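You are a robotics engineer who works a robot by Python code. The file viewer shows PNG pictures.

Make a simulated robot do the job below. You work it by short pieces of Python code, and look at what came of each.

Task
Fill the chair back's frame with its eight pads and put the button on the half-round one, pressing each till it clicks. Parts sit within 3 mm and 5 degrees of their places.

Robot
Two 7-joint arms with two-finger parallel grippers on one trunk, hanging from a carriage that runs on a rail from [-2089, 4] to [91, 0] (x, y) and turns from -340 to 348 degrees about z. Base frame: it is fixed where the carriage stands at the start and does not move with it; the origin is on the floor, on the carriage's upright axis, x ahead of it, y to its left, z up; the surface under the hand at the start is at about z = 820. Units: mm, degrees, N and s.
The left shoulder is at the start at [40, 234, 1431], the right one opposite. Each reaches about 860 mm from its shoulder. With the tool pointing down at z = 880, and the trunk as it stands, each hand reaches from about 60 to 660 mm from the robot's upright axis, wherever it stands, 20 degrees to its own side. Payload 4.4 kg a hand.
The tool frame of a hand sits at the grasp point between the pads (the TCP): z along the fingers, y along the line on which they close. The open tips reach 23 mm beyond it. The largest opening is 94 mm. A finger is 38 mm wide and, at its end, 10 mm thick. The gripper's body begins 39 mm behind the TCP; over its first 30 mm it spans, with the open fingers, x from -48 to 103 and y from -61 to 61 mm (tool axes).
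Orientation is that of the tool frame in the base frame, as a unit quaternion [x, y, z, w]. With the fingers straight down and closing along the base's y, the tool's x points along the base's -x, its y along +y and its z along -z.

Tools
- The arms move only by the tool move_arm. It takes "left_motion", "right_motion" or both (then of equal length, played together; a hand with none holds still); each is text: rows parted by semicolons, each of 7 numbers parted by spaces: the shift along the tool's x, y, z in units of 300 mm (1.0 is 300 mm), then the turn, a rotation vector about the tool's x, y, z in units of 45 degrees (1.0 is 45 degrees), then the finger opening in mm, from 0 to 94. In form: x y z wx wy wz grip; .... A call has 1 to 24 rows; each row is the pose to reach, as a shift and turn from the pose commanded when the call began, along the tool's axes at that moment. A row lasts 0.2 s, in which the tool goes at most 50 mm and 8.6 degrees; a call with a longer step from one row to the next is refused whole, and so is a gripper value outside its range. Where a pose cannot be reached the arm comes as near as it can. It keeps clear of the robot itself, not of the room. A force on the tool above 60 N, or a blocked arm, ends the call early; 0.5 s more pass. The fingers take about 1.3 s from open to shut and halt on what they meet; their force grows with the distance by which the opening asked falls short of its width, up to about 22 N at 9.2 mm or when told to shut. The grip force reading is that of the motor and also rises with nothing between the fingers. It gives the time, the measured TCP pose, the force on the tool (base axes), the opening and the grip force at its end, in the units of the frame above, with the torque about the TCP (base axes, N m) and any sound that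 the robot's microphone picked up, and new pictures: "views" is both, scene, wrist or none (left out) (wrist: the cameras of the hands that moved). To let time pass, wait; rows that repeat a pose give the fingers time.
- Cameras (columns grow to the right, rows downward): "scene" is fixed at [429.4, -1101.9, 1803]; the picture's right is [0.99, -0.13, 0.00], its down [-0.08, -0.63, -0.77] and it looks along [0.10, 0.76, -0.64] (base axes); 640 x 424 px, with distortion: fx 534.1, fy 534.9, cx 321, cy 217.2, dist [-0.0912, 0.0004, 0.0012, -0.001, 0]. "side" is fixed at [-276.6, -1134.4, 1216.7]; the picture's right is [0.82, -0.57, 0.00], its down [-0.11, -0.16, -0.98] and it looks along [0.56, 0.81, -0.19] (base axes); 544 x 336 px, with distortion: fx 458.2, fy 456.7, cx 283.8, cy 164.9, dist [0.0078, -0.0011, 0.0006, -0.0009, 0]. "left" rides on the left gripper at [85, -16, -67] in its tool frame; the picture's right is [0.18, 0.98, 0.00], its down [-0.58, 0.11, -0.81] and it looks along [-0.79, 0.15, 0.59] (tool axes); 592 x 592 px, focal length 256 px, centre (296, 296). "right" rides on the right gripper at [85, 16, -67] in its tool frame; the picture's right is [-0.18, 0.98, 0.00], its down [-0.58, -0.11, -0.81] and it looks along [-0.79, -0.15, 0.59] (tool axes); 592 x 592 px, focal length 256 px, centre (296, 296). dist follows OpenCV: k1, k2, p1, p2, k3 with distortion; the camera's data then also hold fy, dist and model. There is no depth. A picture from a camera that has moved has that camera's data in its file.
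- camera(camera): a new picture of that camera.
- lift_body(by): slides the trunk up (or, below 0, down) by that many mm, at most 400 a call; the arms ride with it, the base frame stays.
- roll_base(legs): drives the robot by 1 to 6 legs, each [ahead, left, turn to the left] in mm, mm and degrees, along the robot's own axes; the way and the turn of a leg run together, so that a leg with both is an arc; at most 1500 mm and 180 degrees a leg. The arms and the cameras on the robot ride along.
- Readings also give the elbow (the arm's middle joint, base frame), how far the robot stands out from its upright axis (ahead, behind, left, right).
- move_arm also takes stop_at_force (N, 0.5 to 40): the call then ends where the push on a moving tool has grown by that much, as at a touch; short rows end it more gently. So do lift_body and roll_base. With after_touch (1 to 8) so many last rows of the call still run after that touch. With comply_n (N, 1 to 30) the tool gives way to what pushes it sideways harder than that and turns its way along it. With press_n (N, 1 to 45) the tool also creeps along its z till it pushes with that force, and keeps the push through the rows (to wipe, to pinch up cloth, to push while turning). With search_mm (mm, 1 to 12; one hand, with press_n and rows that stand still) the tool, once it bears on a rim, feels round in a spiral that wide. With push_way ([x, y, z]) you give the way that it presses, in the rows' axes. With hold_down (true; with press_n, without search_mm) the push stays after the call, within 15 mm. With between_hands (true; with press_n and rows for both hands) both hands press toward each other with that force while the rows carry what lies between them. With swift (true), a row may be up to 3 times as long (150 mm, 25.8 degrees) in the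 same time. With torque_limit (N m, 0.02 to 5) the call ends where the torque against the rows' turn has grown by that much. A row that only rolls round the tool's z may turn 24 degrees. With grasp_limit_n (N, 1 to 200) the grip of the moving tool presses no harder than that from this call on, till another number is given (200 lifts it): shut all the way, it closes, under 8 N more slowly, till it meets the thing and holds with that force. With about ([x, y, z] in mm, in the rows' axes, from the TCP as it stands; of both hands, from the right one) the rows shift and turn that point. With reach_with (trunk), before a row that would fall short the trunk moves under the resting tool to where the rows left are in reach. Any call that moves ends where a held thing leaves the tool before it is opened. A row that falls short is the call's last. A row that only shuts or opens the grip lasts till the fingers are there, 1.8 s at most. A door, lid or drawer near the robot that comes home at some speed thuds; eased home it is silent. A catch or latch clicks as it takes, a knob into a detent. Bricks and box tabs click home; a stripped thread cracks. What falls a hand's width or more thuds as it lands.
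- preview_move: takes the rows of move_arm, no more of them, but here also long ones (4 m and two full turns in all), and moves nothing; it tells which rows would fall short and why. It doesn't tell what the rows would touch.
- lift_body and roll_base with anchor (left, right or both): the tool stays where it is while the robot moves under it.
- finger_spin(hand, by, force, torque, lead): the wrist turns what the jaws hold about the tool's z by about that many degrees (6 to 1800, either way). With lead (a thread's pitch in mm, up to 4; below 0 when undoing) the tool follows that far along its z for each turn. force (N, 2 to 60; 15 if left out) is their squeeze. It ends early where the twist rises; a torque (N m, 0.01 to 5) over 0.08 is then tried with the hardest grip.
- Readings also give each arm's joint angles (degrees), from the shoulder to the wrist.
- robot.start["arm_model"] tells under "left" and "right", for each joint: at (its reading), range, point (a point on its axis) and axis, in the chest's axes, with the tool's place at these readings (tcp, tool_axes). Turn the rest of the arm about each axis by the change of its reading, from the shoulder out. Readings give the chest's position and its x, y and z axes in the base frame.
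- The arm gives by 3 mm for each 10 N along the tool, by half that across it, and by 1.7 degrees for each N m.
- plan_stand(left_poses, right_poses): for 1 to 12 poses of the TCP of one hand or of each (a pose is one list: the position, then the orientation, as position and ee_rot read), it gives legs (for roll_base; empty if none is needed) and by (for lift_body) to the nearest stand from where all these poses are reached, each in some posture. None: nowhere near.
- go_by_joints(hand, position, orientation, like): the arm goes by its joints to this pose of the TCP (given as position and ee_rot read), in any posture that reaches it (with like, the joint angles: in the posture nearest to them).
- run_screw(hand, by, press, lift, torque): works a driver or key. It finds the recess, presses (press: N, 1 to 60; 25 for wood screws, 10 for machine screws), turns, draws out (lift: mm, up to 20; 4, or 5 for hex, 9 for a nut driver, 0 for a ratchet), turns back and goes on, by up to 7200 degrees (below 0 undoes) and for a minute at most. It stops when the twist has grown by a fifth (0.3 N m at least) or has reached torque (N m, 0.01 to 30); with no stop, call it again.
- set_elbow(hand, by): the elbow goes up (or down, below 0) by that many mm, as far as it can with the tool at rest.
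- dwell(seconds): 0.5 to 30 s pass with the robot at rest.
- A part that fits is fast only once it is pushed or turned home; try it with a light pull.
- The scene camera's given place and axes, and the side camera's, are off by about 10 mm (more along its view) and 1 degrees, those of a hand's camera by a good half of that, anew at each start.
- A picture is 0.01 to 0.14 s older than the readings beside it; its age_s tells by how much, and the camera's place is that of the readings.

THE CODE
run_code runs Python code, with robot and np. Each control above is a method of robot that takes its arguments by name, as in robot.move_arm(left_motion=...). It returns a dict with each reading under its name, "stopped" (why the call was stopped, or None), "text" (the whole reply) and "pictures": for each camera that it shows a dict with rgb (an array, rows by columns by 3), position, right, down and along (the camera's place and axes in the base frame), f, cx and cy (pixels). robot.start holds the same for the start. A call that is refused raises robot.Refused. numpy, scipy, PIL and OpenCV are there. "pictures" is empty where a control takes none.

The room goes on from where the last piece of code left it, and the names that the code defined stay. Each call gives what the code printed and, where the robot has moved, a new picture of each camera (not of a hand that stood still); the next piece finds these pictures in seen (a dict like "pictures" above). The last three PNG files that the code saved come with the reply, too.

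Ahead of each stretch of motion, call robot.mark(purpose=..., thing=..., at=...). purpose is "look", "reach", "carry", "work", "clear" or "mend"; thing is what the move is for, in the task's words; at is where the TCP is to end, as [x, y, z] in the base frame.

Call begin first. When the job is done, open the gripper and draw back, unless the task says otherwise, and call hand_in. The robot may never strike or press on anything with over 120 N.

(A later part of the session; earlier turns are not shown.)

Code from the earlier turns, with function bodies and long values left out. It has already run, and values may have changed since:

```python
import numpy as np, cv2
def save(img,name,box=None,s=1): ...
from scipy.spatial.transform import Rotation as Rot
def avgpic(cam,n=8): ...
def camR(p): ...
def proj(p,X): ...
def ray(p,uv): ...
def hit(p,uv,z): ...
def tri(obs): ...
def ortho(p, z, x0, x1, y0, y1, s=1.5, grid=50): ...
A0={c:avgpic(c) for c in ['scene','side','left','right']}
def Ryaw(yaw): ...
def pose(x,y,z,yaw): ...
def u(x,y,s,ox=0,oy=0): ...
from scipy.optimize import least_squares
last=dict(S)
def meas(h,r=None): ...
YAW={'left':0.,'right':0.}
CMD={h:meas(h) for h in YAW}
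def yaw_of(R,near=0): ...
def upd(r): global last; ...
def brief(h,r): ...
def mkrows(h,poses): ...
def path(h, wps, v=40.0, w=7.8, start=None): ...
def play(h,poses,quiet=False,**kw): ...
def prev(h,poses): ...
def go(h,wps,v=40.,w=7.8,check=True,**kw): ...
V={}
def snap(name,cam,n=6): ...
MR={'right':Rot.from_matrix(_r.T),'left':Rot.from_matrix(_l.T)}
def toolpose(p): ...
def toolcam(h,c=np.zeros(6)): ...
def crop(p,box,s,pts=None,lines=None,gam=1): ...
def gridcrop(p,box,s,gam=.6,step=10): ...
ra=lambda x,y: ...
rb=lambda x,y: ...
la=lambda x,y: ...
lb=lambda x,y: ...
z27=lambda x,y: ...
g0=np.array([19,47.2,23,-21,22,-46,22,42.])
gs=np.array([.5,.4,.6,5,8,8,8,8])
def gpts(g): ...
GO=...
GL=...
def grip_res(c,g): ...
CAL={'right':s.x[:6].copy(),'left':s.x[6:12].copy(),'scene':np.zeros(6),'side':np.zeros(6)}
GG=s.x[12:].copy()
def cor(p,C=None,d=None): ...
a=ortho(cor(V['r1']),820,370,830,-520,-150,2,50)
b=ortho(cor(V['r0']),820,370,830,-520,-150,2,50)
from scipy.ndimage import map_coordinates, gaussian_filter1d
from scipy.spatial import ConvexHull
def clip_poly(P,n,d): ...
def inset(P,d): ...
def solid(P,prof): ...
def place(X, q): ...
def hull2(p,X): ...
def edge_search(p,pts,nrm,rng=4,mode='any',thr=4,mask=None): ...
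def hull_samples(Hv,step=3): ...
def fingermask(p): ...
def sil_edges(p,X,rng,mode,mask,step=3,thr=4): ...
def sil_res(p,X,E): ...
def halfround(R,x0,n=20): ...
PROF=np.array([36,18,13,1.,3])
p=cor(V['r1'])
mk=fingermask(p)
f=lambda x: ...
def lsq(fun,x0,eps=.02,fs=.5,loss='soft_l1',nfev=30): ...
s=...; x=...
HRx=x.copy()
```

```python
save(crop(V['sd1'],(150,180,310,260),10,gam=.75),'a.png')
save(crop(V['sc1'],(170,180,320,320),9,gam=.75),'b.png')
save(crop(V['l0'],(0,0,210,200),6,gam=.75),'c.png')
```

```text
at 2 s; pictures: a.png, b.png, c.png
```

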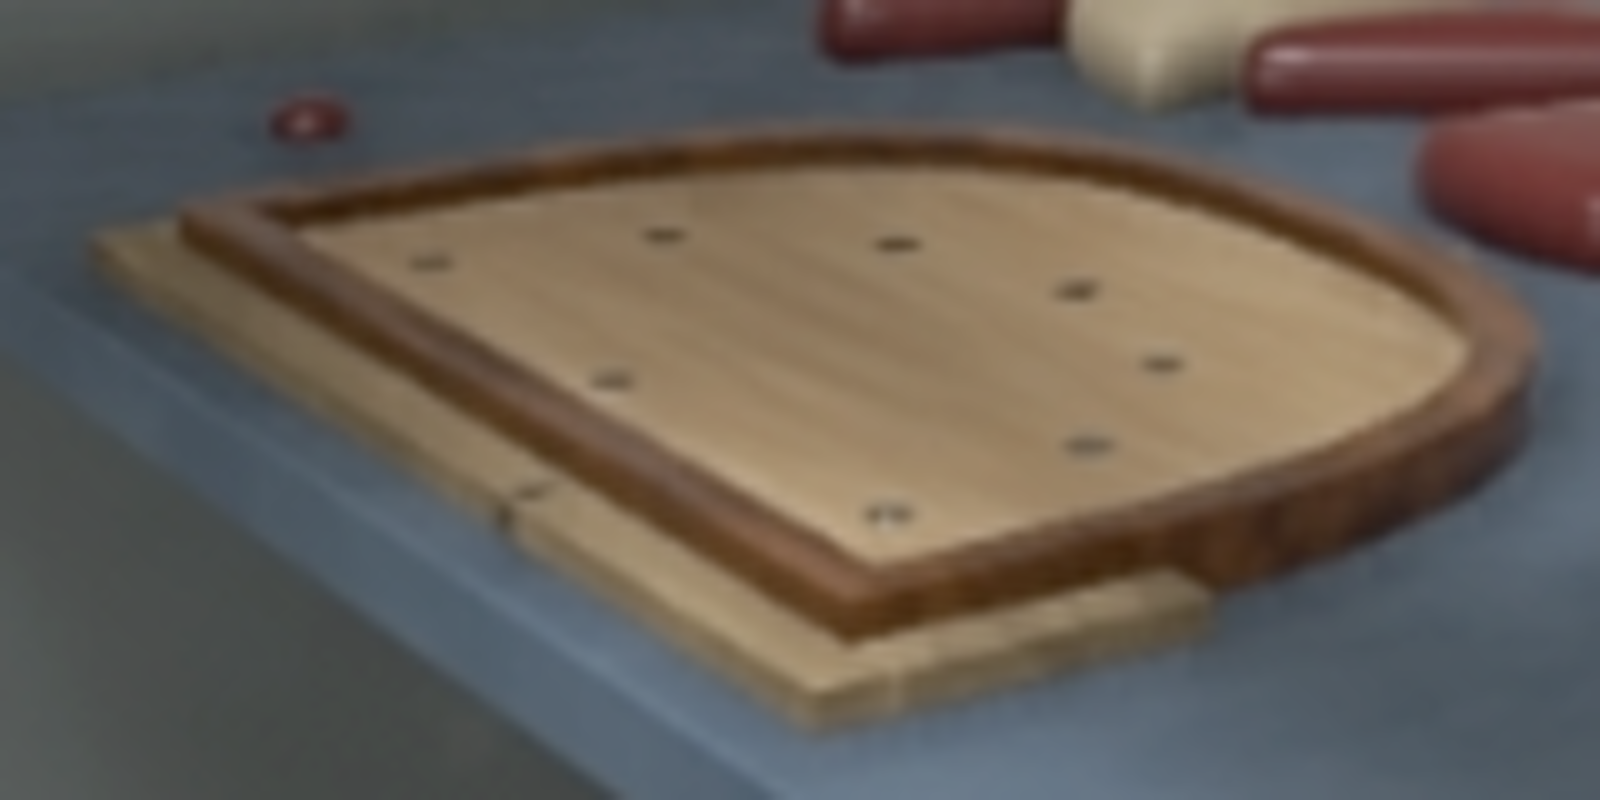

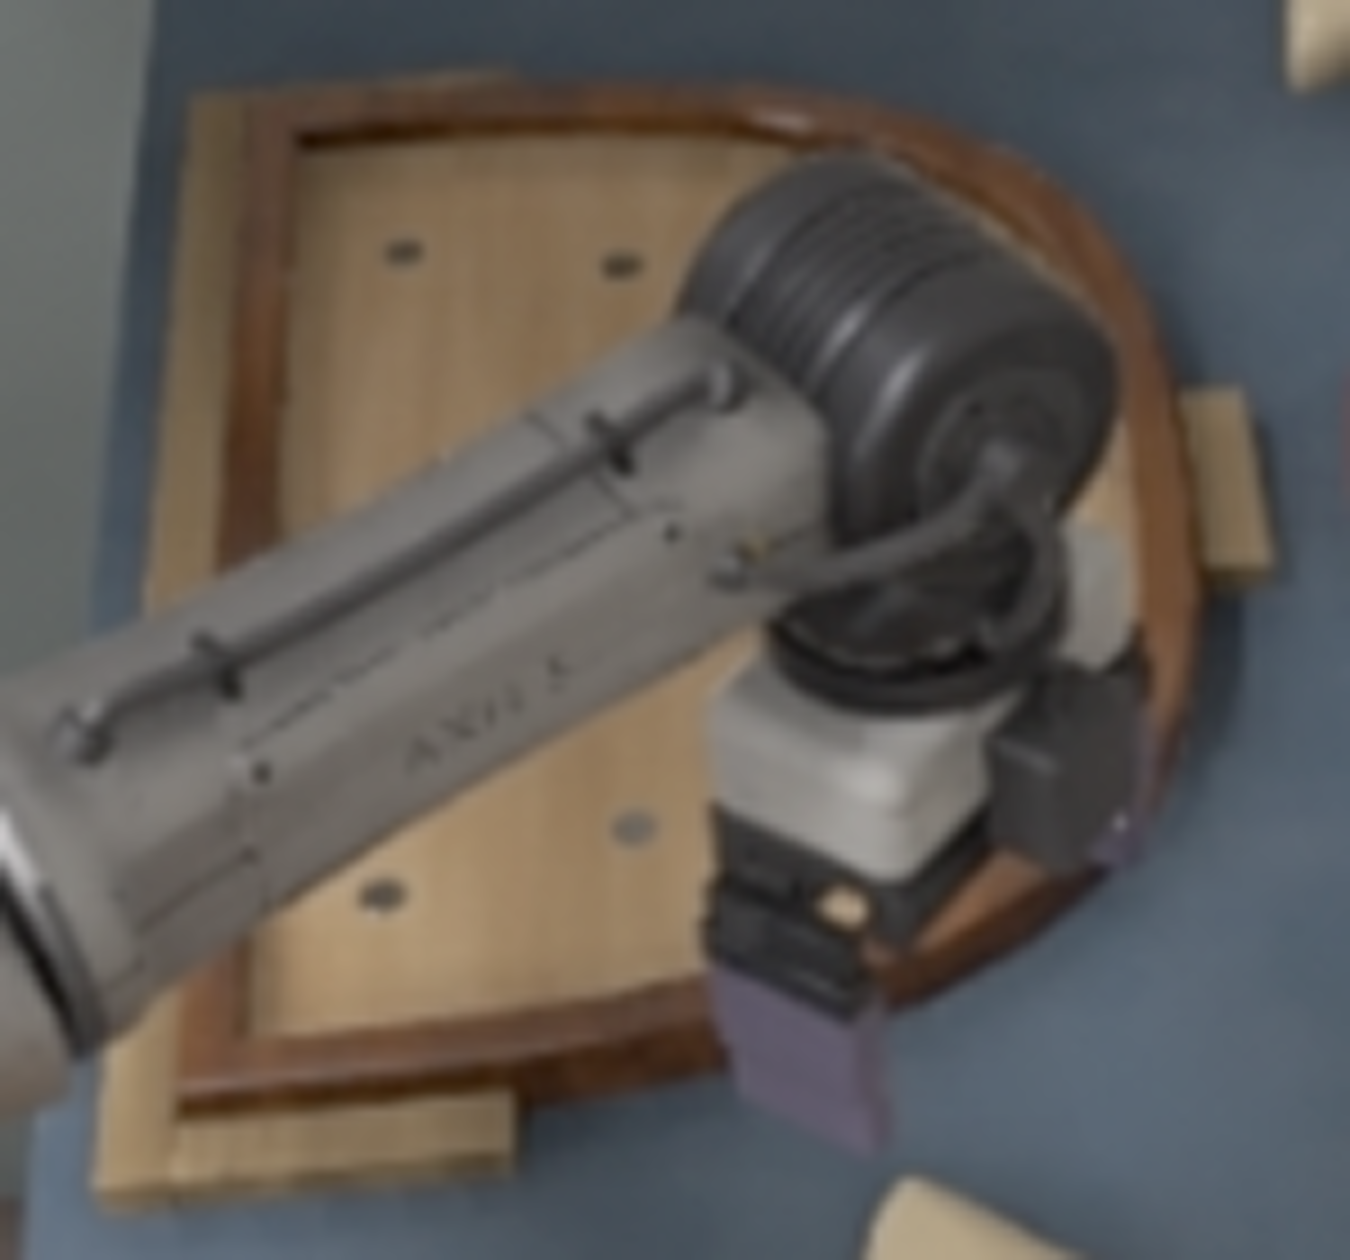

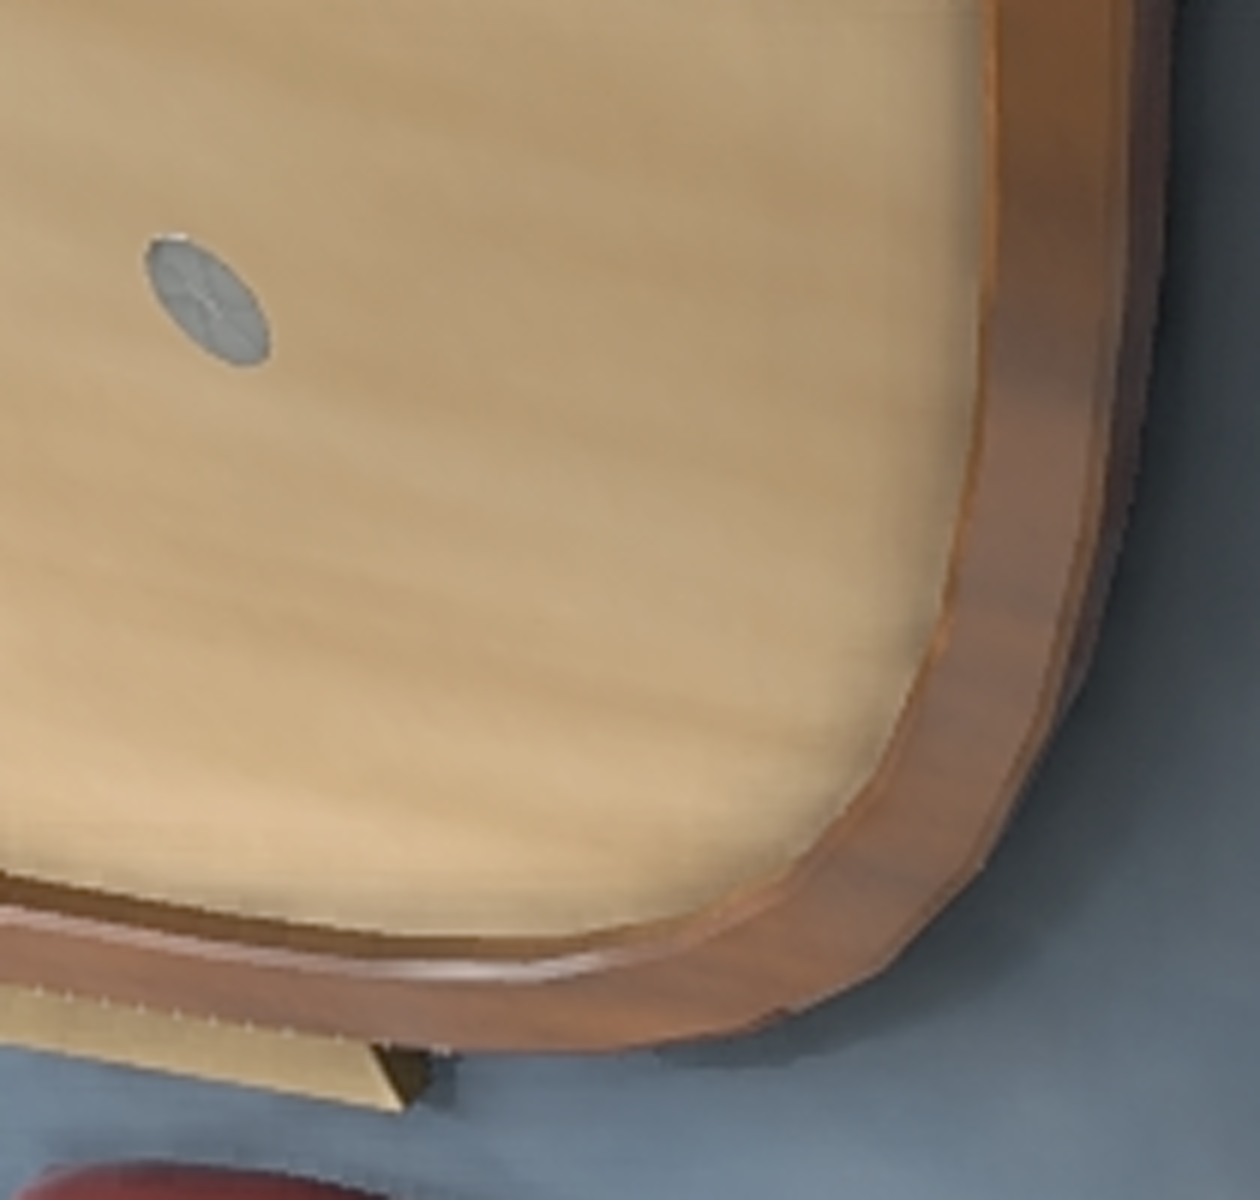

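```python
CMD['right']=(CMD['right'][0]+[-.7,-1.1,1.1],CMD['right'][1])
robot.mark(purpose='reach',thing='half-round pad',at=[432.6,-319.9,858])
r=go('right',[(432.6,-319.9,905,-40.3,80),(432.6,-319.9,858,-40.3,80)],v=32)
snap('r2','right');snap('sc2','scene');snap('sd2','side')
def tp(k):
    t,R=toolpose(V[k]); print(k,'cam-derived',t.round(2),round(yaw_of(R,YAW[V[k]['cam']]),2),np.degrees(R.apply([0,0,1])[:2]),'cmd',CMD[V[k]['cam']][0])
tp('r2')
p=cor(V['r2']); save(crop(p,(0,0,592,420),2.5,lines=[hull2(p,f(HRx))[0]]),'a.png')
```

```text
t=3.8 right p=[ 433.6 -317.9  858.4] yaw=-40.13 tilt=[0. 0.] F=[-1.2, 0.3, -0.5] T=[0.0, 0.03, -0.04] w=79.7 gf=0.0
   j=[14.0, 33.7, -35.9, 80.8, 36.7, -75.7, 64.0] elbow=[144.1, -431.4, 1123.9] out=[485.0, 94.0, 495.0, 510.0] chest=[0.2, -0.6, 1430.4] stopped=None {"right joints allow a turn about the tool's z of": [160.0, -260.0]}
r2 cam-derived [ 432.53 -318.36  860.1 ] -40.18 [ 0.01 -0.08] cmd [ 432.6 -319.9  858. ]
at 4 s; pictures: scene, right, side, a.png
```

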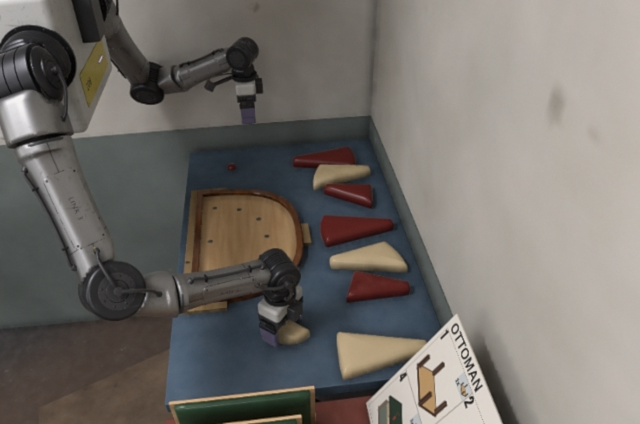

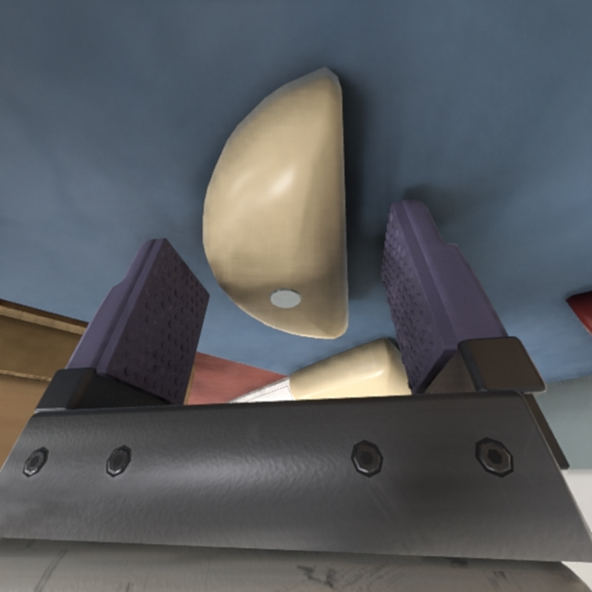

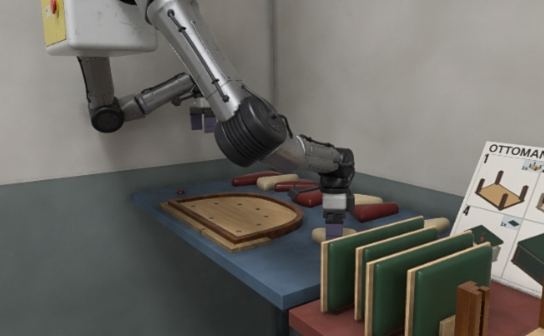

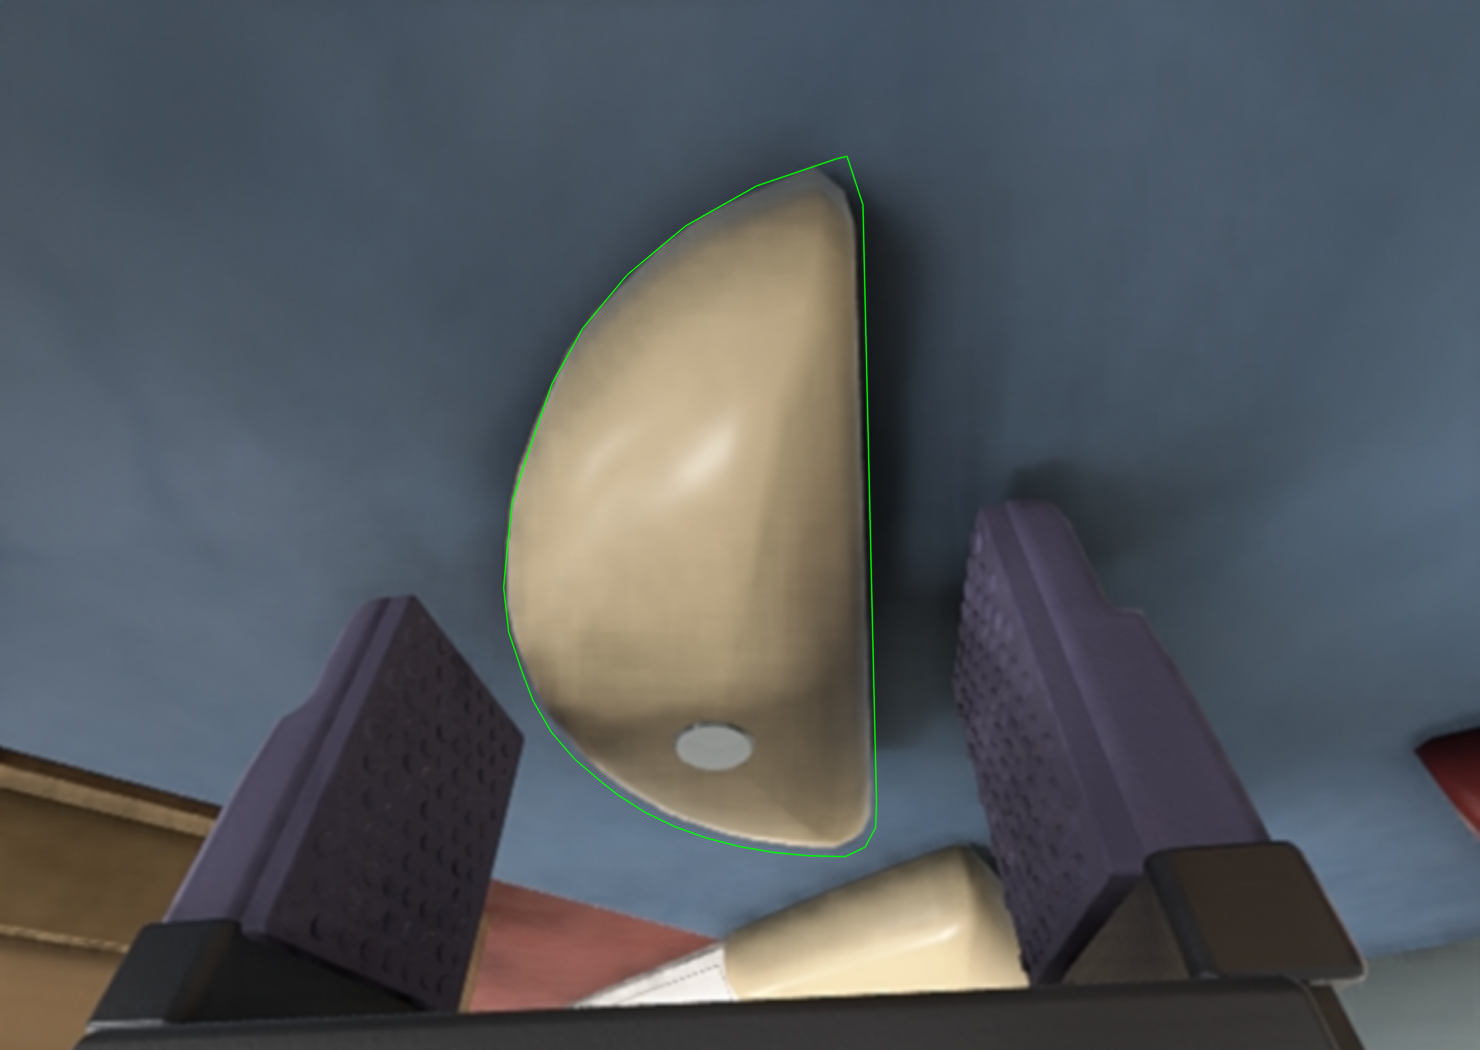

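```python
def chamf(P,c,minang=50):
    if c<=0.01: return P
    A=np.roll(P,1,0)-P; B=np.roll(P,-1,0)-P; A/=np.linalg.norm(A,axis=1,keepdims=True)+1e-9; B/=np.linalg.norm(B,axis=1,keepdims=True)+1e-9
    Q=P
    for i in np.nonzero((A*B).sum(1)>-np.cos(np.radians(minang)))[0]:
        n=-(A[i]+B[i]); k=np.linalg.norm(n); n/=k; Q=clip_poly(Q,n,n@P[i]-c*k/1.41)
    return Q
print(tri([(cor(V['r1']),np.array([290.6,158.6])),(cor(V['r2']),u(714,747,2.5))]))
ps=[cor(V['r1']),cor(V['r2'])]; mks=[fingermask(p) for p in ps]
f2=lambda x:place(solid(chamf(halfround(x[3],x[4]),x[10]),x[5:10]),[x[0],x[1],820,x[2]])
x0=np.r_[HRx,PROF,2,0,0,0]; x=x0.copy()
def pv(x): return [ps[0],cor(V['r2'],d=np.r_[x[11:14],0,0,0])]
sig=np.array([9,9,9,9,9,5,8,6,1.5,2,3,1,1,1])
for rng in(6,3,3):
    Es=[sil_edges(p,f2(x),rng,'rb',m,thr=2.5) for p,m in zip(pv(x),mks)]
    s=lsq(lambda x:np.concatenate([sil_res(p,f2(x),E) for p,E in zip(pv(x),Es)]+[(x-x0)/sig]),x); x=s.x; print(x,s.fun.std())
p=pv(x)[1]
save(crop(p,(190,50,420,410),4,lines=[hull2(p,f2(x))[0]],gam=.6),'a.png')
save(crop(V['sc2'],(170,140,420,390),5,gam=.75),'b.png')
```

```text
(array([ 434.31, -317.52,  857.14]), [array([-0.3, -0. ]), array([0.5, 0. ])])
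[ 451.27 -300.31 -130.43   55.39   -0.57   33.42   14.05   15.24    0.64    3.1     1.92    0.12    0.7     0.21] 0.2996029127743265
[ 451.26 -300.3  -130.42   55.39   -0.57   33.28   14.03   14.92    0.66    3.11    1.91    0.12    0.7     0.2 ] 0.2925611271512466
[ 451.25 -300.3  -130.42   55.36   -0.57   33.32   14.1    14.91    0.65    3.04    1.91    0.12    0.7     0.22] 0.29408502500529965
at 4 s; pictures: a.png, b.png
```

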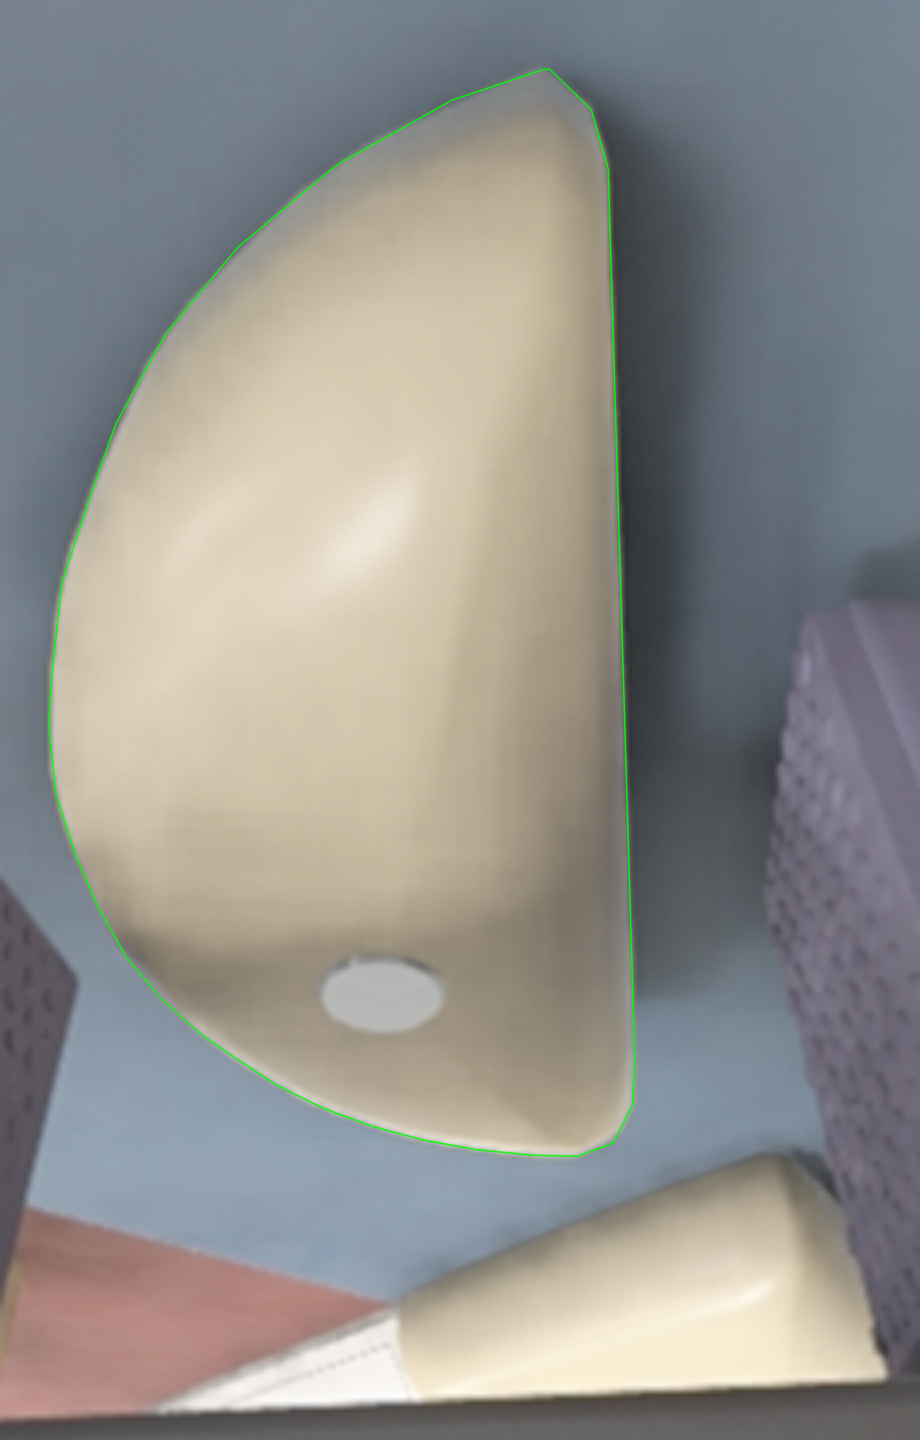

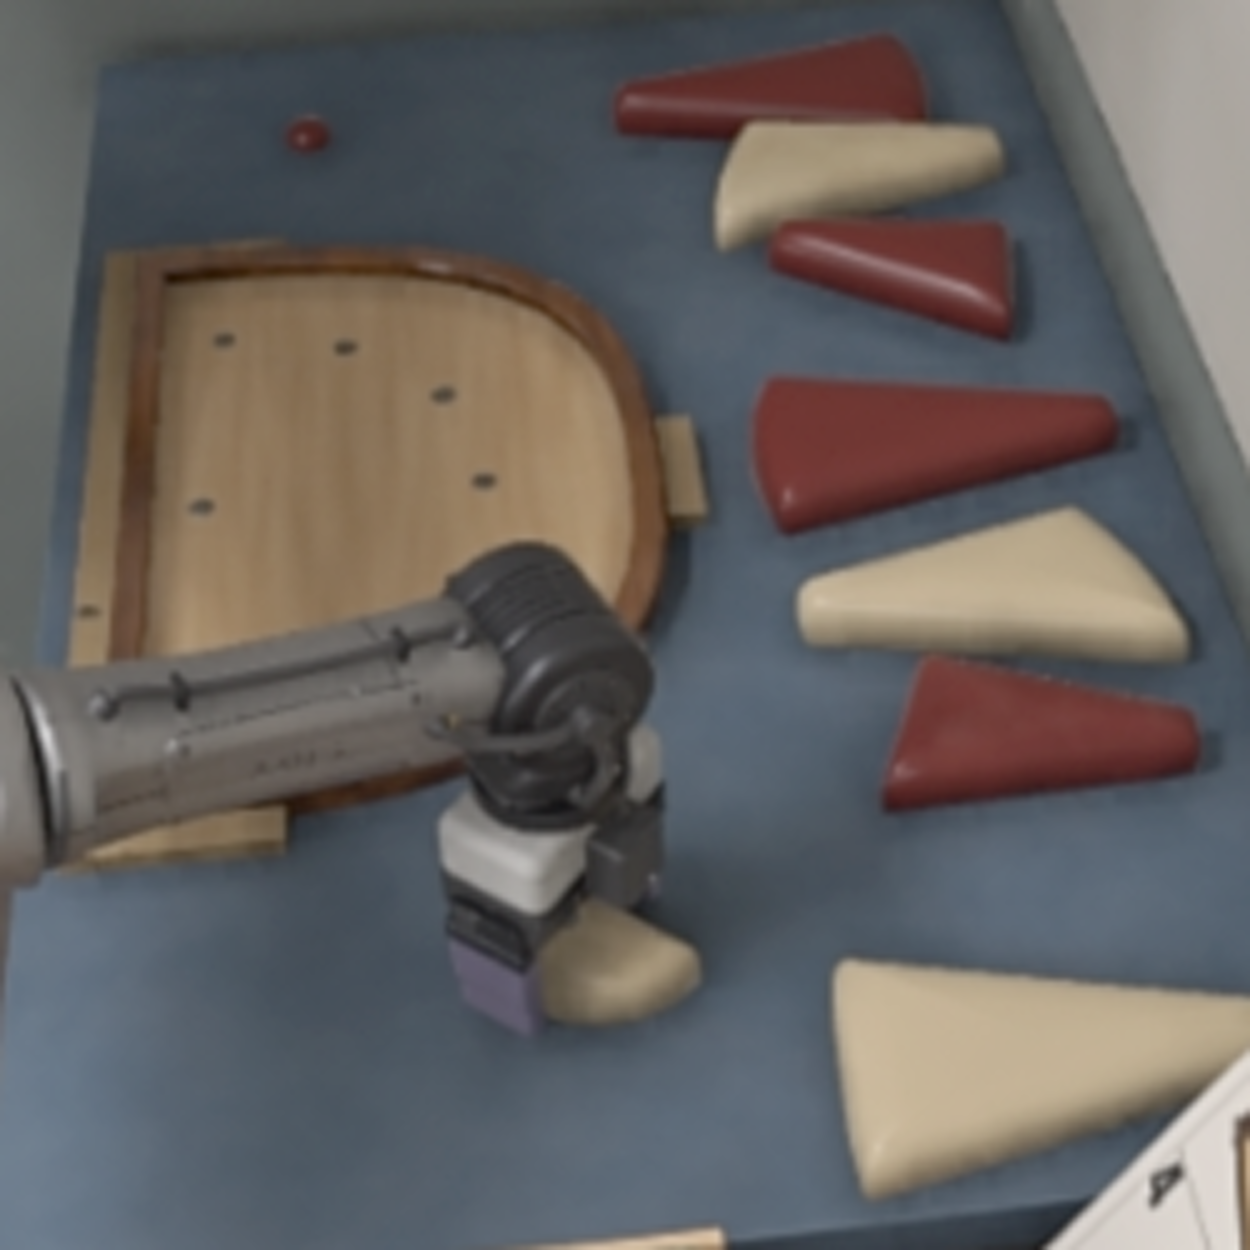

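```python
HRs=x.copy(); PROF=x[5:10].copy()
r=play('right',[(433,-321.8,856.8,-40.5,66),(433,-321.8,856.8,-40.5,0)])
snap('r3','right')
if 48<last['right_grip_width']<60:
    robot.mark(purpose='carry',thing='half-round pad',at=[272,0,870])
    r=go('right',[(430,-316,905,-35,0),(335,-165,955,52,0)])
    snap('r4','right');snap('sc4','scene');snap('sd4','side'); tp('r4')
```

```text
t=5.3 right p=[ 433.1 -320.3  856.3] yaw=-40.60 tilt=[0.04 0.11] F=[0.3, -0.4, 0.7] T=[0.0, -0.02, 0.01] w=54.8 gf=21.8
   j=[13.9, 33.7, -35.7, 80.4, 36.7, -75.3, 64.1] elbow=[143.7, -427.9, 1126.0] out=[484.0, 94.0, 495.0, 509.0] chest=[0.2, -0.7, 1430.4] stopped=None {"right joints allow a turn about the tool's z of": [160.0, -260.0]}
t=8.2 right p=[ 351.4 -189.7  952.8] yaw=39.26 tilt=[0.11 0.04] F=[-0.5, -0.1, 0.4] T=[0.03, 0.01, -0.02] w=13.5 gf=0.1
   j=[20.6, 40.0, -58.6, 111.9, 37.8, -87.7, 18.6] elbow=[162.4, -455.6, 1149.7] out=[444.0, 94.0, 495.0, 534.0] chest=[0.2, -0.8, 1431.0] stopped=stopped in row 13 (right hand): the held thing left the tool; the commanded pose is now the measured one {"right joints allow a turn about the tool's z of": [210.0, -240.0], 'stopped in row 13 (right hand)': 'the held thing left the tool; the commanded pose is now the measured one'}
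r4 cam-derived [ 351.68 -189.62  953.94] 39.22 [0.09 0.02] cmd [ 351.4 -189.7  952.8]
at 9 s; pictures: scene, right, side
```

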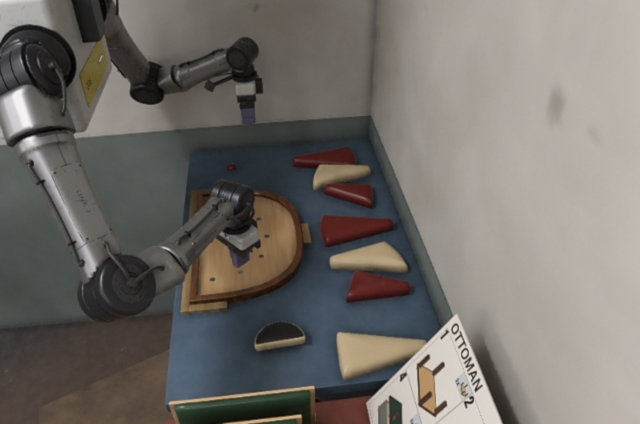

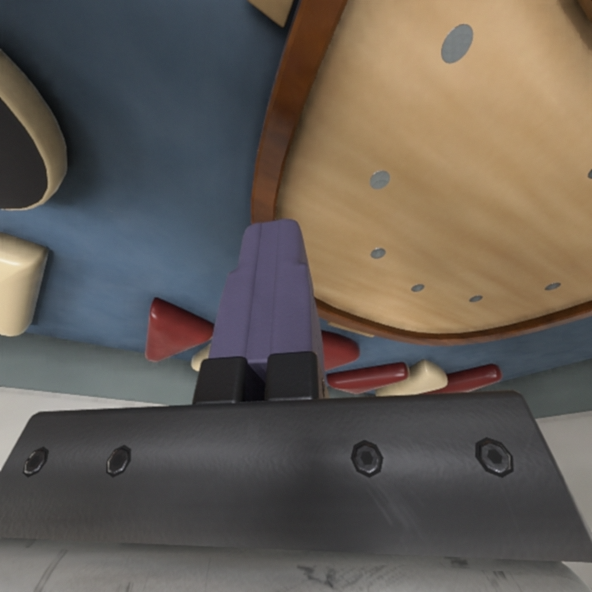

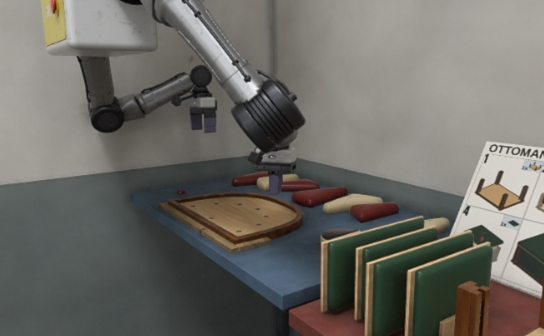

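```python
print(r['text'])
p=cor(V['r3']); save(crop(p,(150,50,450,410),3.5,lines=[hull2(p,f2(HRs))[0]],gam=.6),'a.png')
save(crop(V['r4'],(0,30,250,380),4,gam=.7),'b.png')
save(np.vstack([crop(V['sc4'],(240,305,340,365),12,gam=.7),crop(V['sd4'],(300,195,400,250),12,gam=.7)]),'c.png')
```

```text
time_s: 8.2
left_position: [392.6, 312.9, 1060.7]
left_ee_rot: [0.0, 1.0, 0.0, 0.0]
left_wrist_force: [-0.6, -0.6, -0.2]
left_ft_torque: [-0.01, 0.0, -0.03]
left_grip_width: 94.0
left_grip_force: 0.1
left_joint angles: [5.9, 30.2, -9.4, 118.1, 34.2, -115.0, 23.5]
left_elbow: [104.1, 416.9, 1111.4]
right_position: [351.4, -189.7, 952.8]
right_ee_rot: [-0.336, 0.942, 0.0, 0.001]
right_wrist_force: [-0.5, -0.1, 0.4]
right_ft_torque: [0.03, 0.01, -0.02]
right_grip_width: 13.5
right_grip_force: 0.1
right_joint angles: [20.6, 40.0, -58.6, 111.9, 37.8, -87.7, 18.6]
right_elbow: [162.4, -455.6, 1149.7]
right joints allow a turn about the tool's z of: [210.0, -240.0]
trunk travel left (down, up): [-568.0, 202.0]
robot x, y, heading: [-3.1, 2.8, 0.1]
stands out: [444.0, 94.0, 495.0, 534.0]
chest position: [0.2, -0.8, 1431.0]
chest axes: [[1.0, 0.0, -0.0001], [0.0, 1.0, -0.0001], [0.0001, 0.0001, 1.0]]
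stopped in row 13 (right hand): the held thing left the tool; the commanded pose is now the measured one
at 9 s; pictures: a.png, b.png, c.png
```

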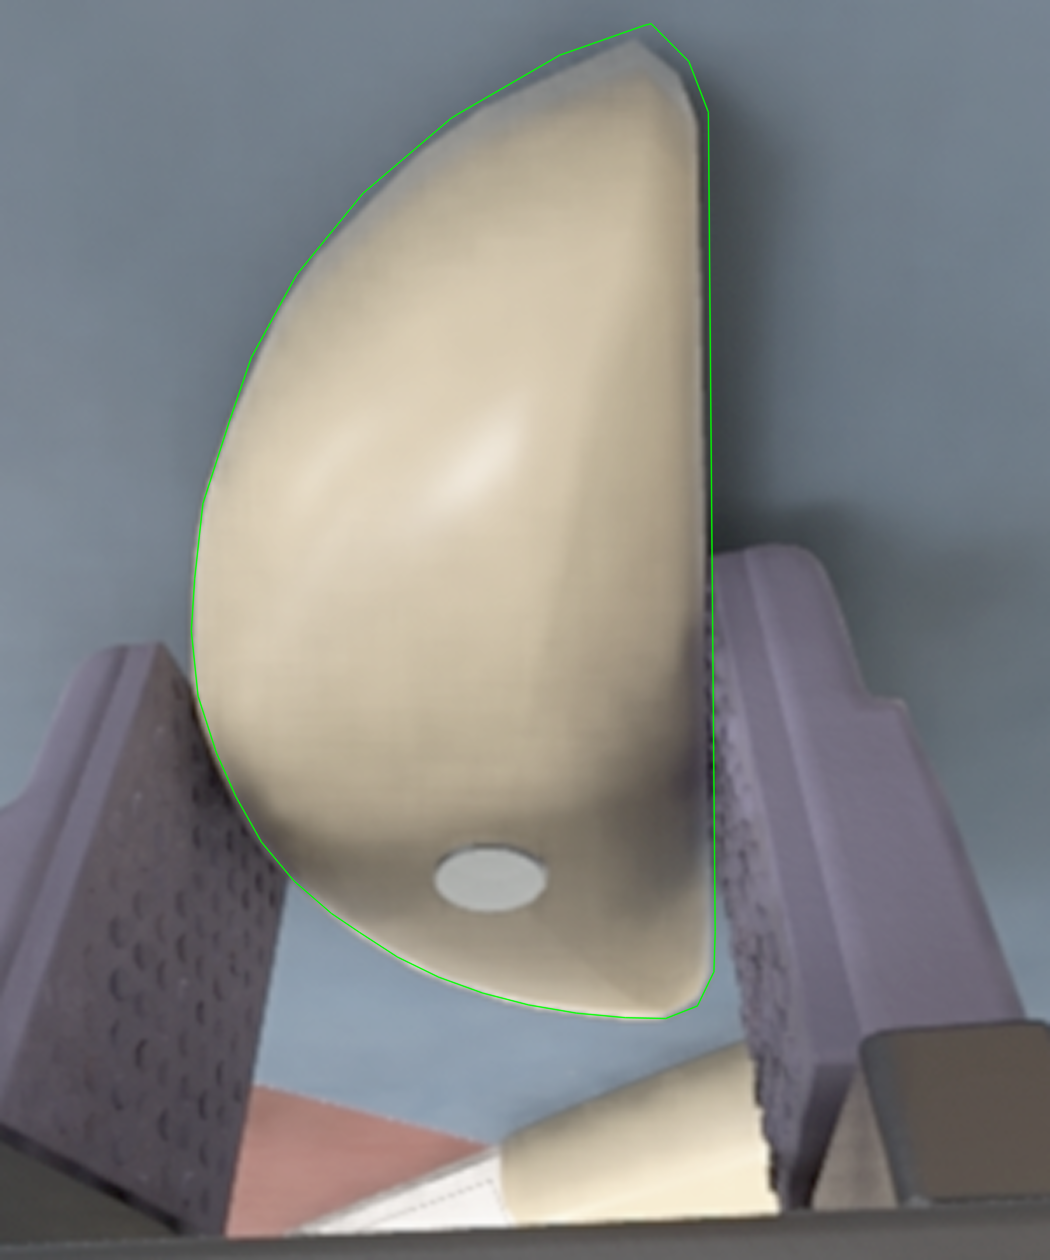

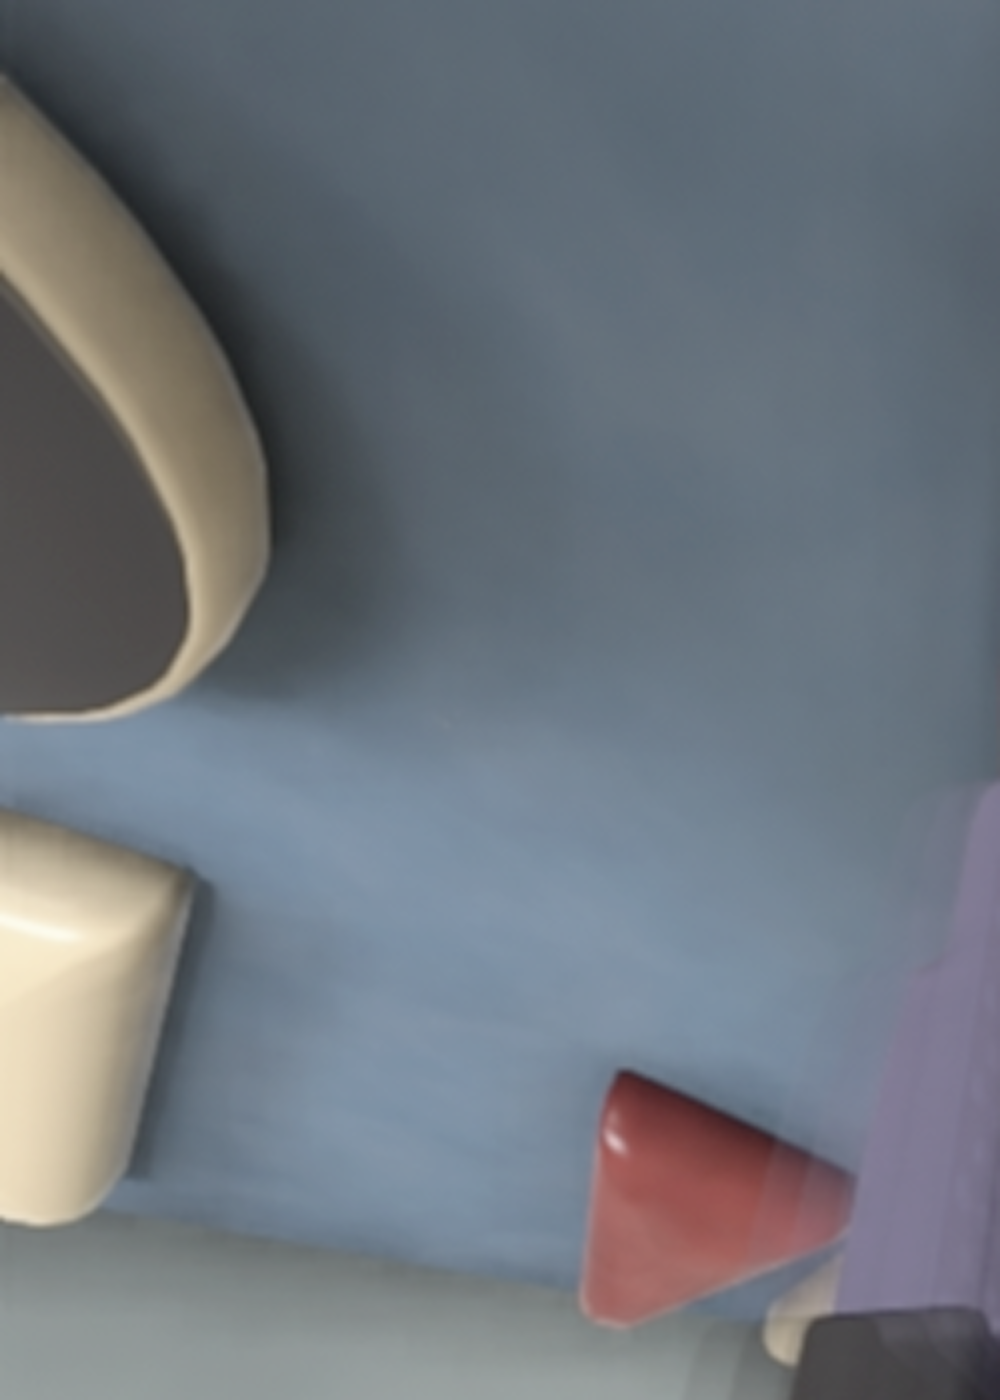

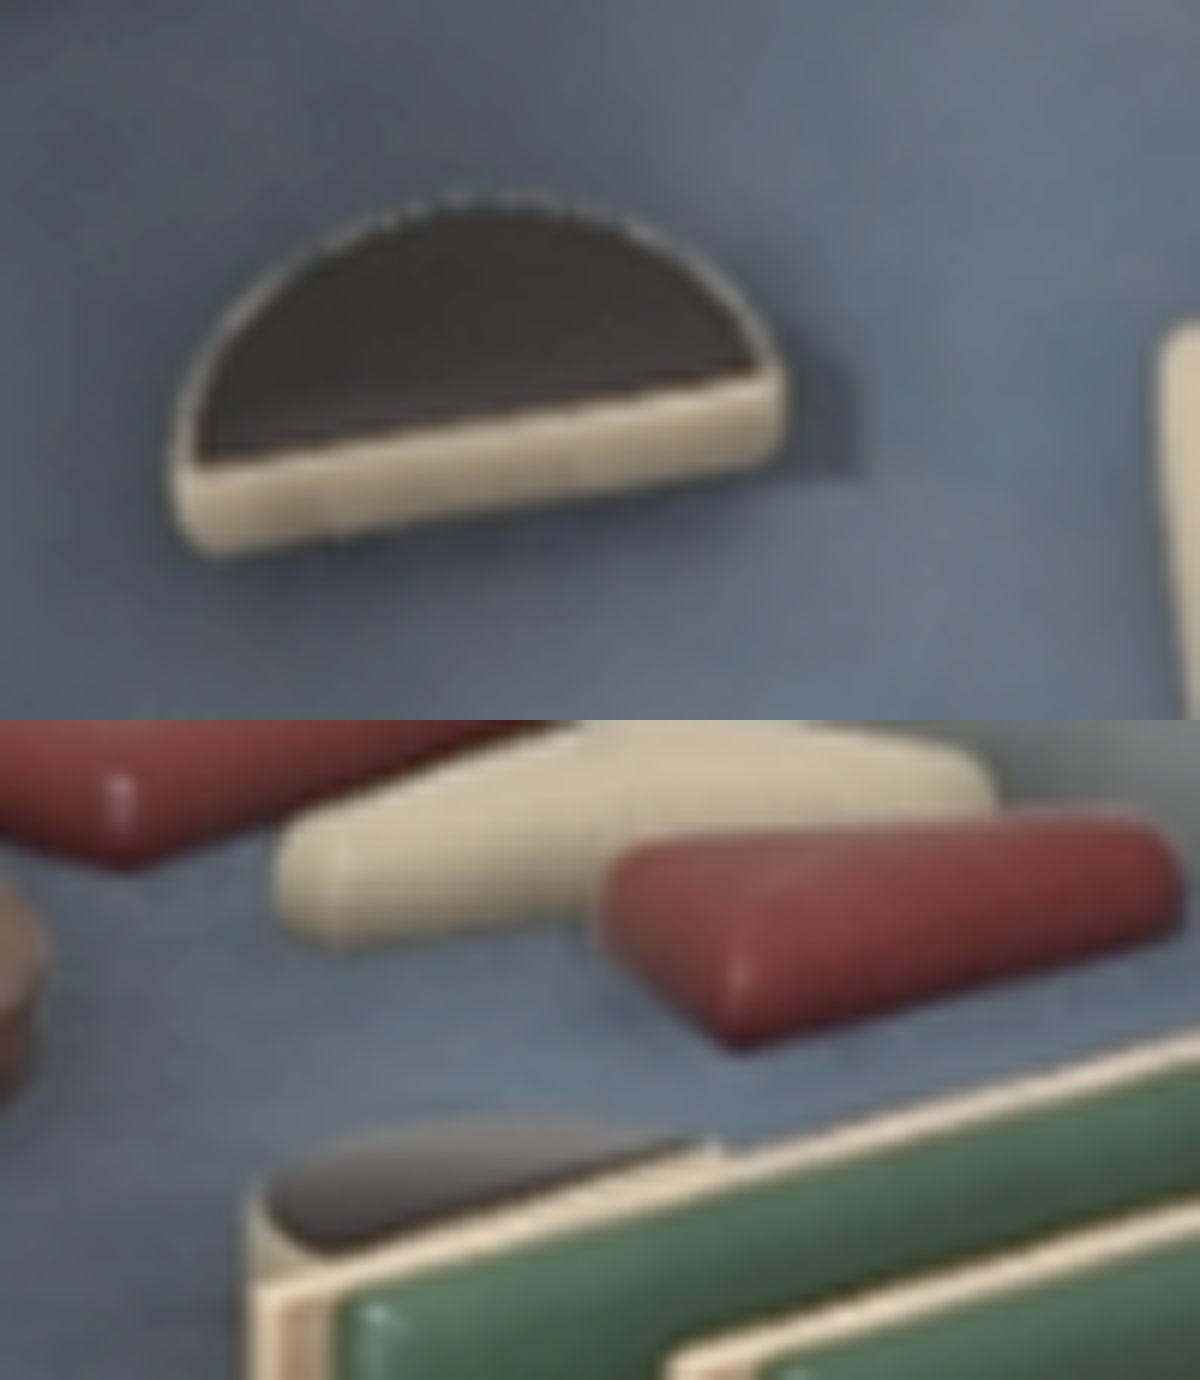

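```python
last['right_grip_width']=0.
snap('r4','right')
def disc_center(p,uv0,z,rad=6.8,rng=None,mode='any'):
    X=hit(p,[uv0],z)[0]; a=np.linspace(0,2*np.pi,40,endpoint=False); C=np.c_[np.cos(a),np.sin(a),0*a]
    for it in range(3):
        pts=proj(p,X+rad*C); tg=np.roll(pts,-1,0)-np.roll(pts,1,0); n=np.c_[tg[:,1],-tg[:,0]]; n/=np.linalg.norm(n,axis=1,keepdims=True)
        n*=np.sign(((pts-pts.mean(0))*n).sum(1))[:,None]
        E,_=edge_search(p,pts,n,rng or (3 if it==0 else 2),mode,1.5)
        if len(E)<14: return None,None
        W=hit(p,E,z); s=least_squares(lambda q:np.linalg.norm(W[:,:2]-q[:2],axis=1)-q[2],[X[0],X[1],rad],loss='soft_l1',f_scale=.3)
        X=np.r_[s.x[:2],z]; rad=s.x[2]
    return proj(p,X),rad
def blob(p,uv,r=(4,3)):
    x,y=np.round(uv).astype(int); im=p['rgb'][y-r[1]:y+r[1]+1,x-r[0]:x+r[0]+1].astype(float)
    c=im[...,0]-im[...,2]; bg=np.median(np.r_[c[0],c[-1],c[:,0],c[:,-1]]); w=np.clip(bg-c-.15*(bg-c.min()),0,None)
    Y,X=np.mgrid[y-r[1]:y+r[1]+1,x-r[0]:x+r[0]+1]; return np.array([(w*X).sum(),(w*Y).sum()])/w.sum()
OBS=[] # (view, point, uv, sigma)
p=cor(V['r4'])
for i,uv in enumerate([(457,43),(380,180),(378,253),(418,288),(475,298),(552,286)]):
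    c,rad=disc_center(p,uv,832); print(i,c,rad,hit(p,[c],832)); OBS.append(('r4',f's{i}',c,.3))
p=cor(V['l0']); c,rad=disc_center(p,(34.5,50),832); print(c,rad,hit(p,[c],832)); OBS.append(('l0','s4',c,.3))
for i,uv in enumerate([(510,670),(577,652),(627,614),(640,567)]): OBS.append(('sc0',f's{i}',blob(V['sc0'],u(*uv,2.4),(5,4)),.2))
for n,uv in [('s4',(443,395)),('s5',(345,347)),('s6',(224,340)),('sh',(202,507))]: OBS.append(('sc2',n,blob(V['sc2'],u(*uv,5,170,140),(5,4)),.2))
for n,uv in [('s0',(888,514)),('s1',(1088,444)),('s2',(1161,364)),('s3',(1077,291)),('s4',(897,244)),('s5',(663,235)),('s6',(430,263)),('sh',(612,380))]: OBS.append(('sd1',n,u(*uv,10,150,180),.25))
for k,uv in [('r1',(290.6,158.6)),('r2',u(714,747,2.5))]:
    c,rad=disc_center(cor(V[k]),uv,856,5.9); print(k,c,rad); OBS.append((k,'sock',c,.3))
OBS+=[('sc0','sock',blob(V['sc0'],u(681,776,2.4)),.3),('sd0','sock',u(802,484,7,220,160),.4)]
OBS+=[('sc0','wall',u(890,278,2.4),.7),('sd0','wall',u(767,428,2.8),1),('sc0','board',u(1096,754,2.4),.7),('sd0','board',u(1363,395,2.8),.7),
      ('sc0','t_nl',u(397,968,2.4),1),('sd0','t_nl',u(792,826,2.8),.7),('sc0','t_fl',u(457,367,2.4),1),('sd0','t_fl',u(366,542,2.8),1)]
# known 3D points: finger tip corners seen by the fixed cameras are left out; hand poses carry noise
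def bundle(OBS,verbose=True):
    global GG
    pn=sorted({o[1] for o in OBS}); hv=sorted({o[0] for o in OBS if V[o[0]]['cam'] in MR}); cams=['right','left','scene','side']
    X0=[]
    for n in pn:
        ob=[(cor(V[o[0]]),o[2]) for o in OBS if o[1]==n]; X0.append(tri(ob)[0])
    x0=np.r_[np.concatenate([CAL[c] for c in cams]),GG,np.ravel(X0),np.zeros(6*len(hv))]
    def un(x):
        C={c:x[6*i:6*i+6] for i,c in enumerate(cams)}; X=dict(zip(pn,x[32:32+3*len(pn)].reshape(-1,3))); D=dict(zip(hv,x[32+3*len(pn):].reshape(-1,6))); return C,x[24:32],X,D
    vs=sorted({o[0] for o in OBS}); by={v:[o for o in OBS if o[0]==v] for v in vs}
    def res(x):
        C,g,X,D=un(x); out=[]
        for v in vs:
            p=cor(V[v],C,D.get(v)); out.append(((proj(p,[X[o[1]] for o in by[v]])-[o[2] for o in by[v]])/np.array([o[3] for o in by[v]])[:,None]).ravel())
        out.append(grip_res(C,g))
        for c in('scene','side'): out.append(C[c]/[15,15,15,1,1,1])
        for d in D.values(): out.append(d/[.6,.6,.6,.05,.05,.05])
        zs=np.array([X[n][2] for n in pn if len(n)==2 and n[0]=='s']); out.append((zs-zs.mean())/.1)
        out.append([(X[n][2]-820)/1 for n in pn if n[:2]=='t_'])
        return np.concatenate(out)
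    s=least_squares(res,x0,loss='soft_l1',f_scale=2,x_scale='jac',max_nfev=25); C,g,X,D=un(s.x)
    CAL.update({c:C[c].copy() for c in C}); GG=g.copy()
    sd=np.sqrt(np.diag(np.linalg.pinv(s.jac.T@s.jac)))
    if verbose:
        print('cost',s.cost,len(s.fun)-len(s.x))
        for i,c in enumerate(cams): print(c,C[c],sd[6*i:6*i+6])
        for i,n in enumerate(pn): print(n,X[n],sd[32+3*i:35+3*i])
        for v in D: print(v,D[v])
    return X,D
PT,DV=bundle(OBS)
```

```text
0 [456.31  44.14] 6.917048244666434 [[ 272.49 -138.    832.  ]]
1 [379.33 179.84] 6.8725569634311485 [[ 342.52 -121.25  832.  ]]
2 [377.61 253.2 ] 6.8150974070761965 [[397.67 -70.99 832.  ]]
3 [417.28 287.63] 6.832361459497799 [[416.69   5.24 832.  ]]
4 [475.42 298.39] 6.688911878666174 [[398.36  82.04 832.  ]]
5 [552.25 286.11] 6.749011253477341 [[343.61 132.75 832.  ]]
[34.47 50.15] 6.93330341976073 [[397.46  81.99 832.  ]]
r1 [290.53 159.31] 5.9439413368927365
r2 [285.   299.18] 5.601064149004872
cost 21.968550742614852 84
right [-12.23   3.2   17.96  -0.94   0.06  -0.02] [0.59 0.23 0.83 0.19 0.1  0.07]
left [ 8.4  -1.21 -1.58 -0.63  0.23 -0.86] [0.76 0.3  0.95 0.22 0.15 0.09]
scene [-12.67  11.69  -4.68  -0.03   0.13   0.29] [6.07 4.03 7.72 0.26 0.24 0.25]
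side [ 5.72 10.53  5.7  -0.06  0.02  0.5 ] [5.62 4.26 4.47 0.18 0.21 0.22]
board [ 737.09 -515.79 1066.83] [3.42 3.55 3.18]
s0 [ 272.42 -137.66  832.23] [0.87 0.66 1.08]
s1 [ 342.15 -120.98  832.24] [0.84 0.64 1.08]
s2 [397.22 -70.81 832.23] [0.93 0.72 1.08]
s3 [416.33   5.41 832.23] [1.06 0.92 1.08]
s4 [398.14  82.3  832.23] [1.11 0.99 1.08]
s5 [343.52 133.   832.24] [1.16 1.35 1.08]
s6 [273.24 150.2  832.23] [1.36 1.81 1.08]
sh [263.19   5.69 832.26] [1.16 1.31 1.08]
sock [ 435.67 -318.98  854.89] [0.68 0.75 1.13]
t_fl [183.49 479.22 819.81] [3.19 7.04 0.99]
t_nl [ 179.17 -468.34  819.89] [1.98 2.5  0.94]
wall [808.94 505.72 896.24] [ 5.   11.09  5.61]
l0 [-0.03 -0.2   0.09 -0.01 -0.   -0.  ]
r1 [-0.11 -0.01  0.01 -0.   -0.   -0.  ]
r2 [ 0.5   0.12 -0.96 -0.   -0.    0.  ]
r4 [-0.72  0.27 -0.08  0.03  0.    0.  ]
at 9 s; pictures: none, as the robot has not moved
```

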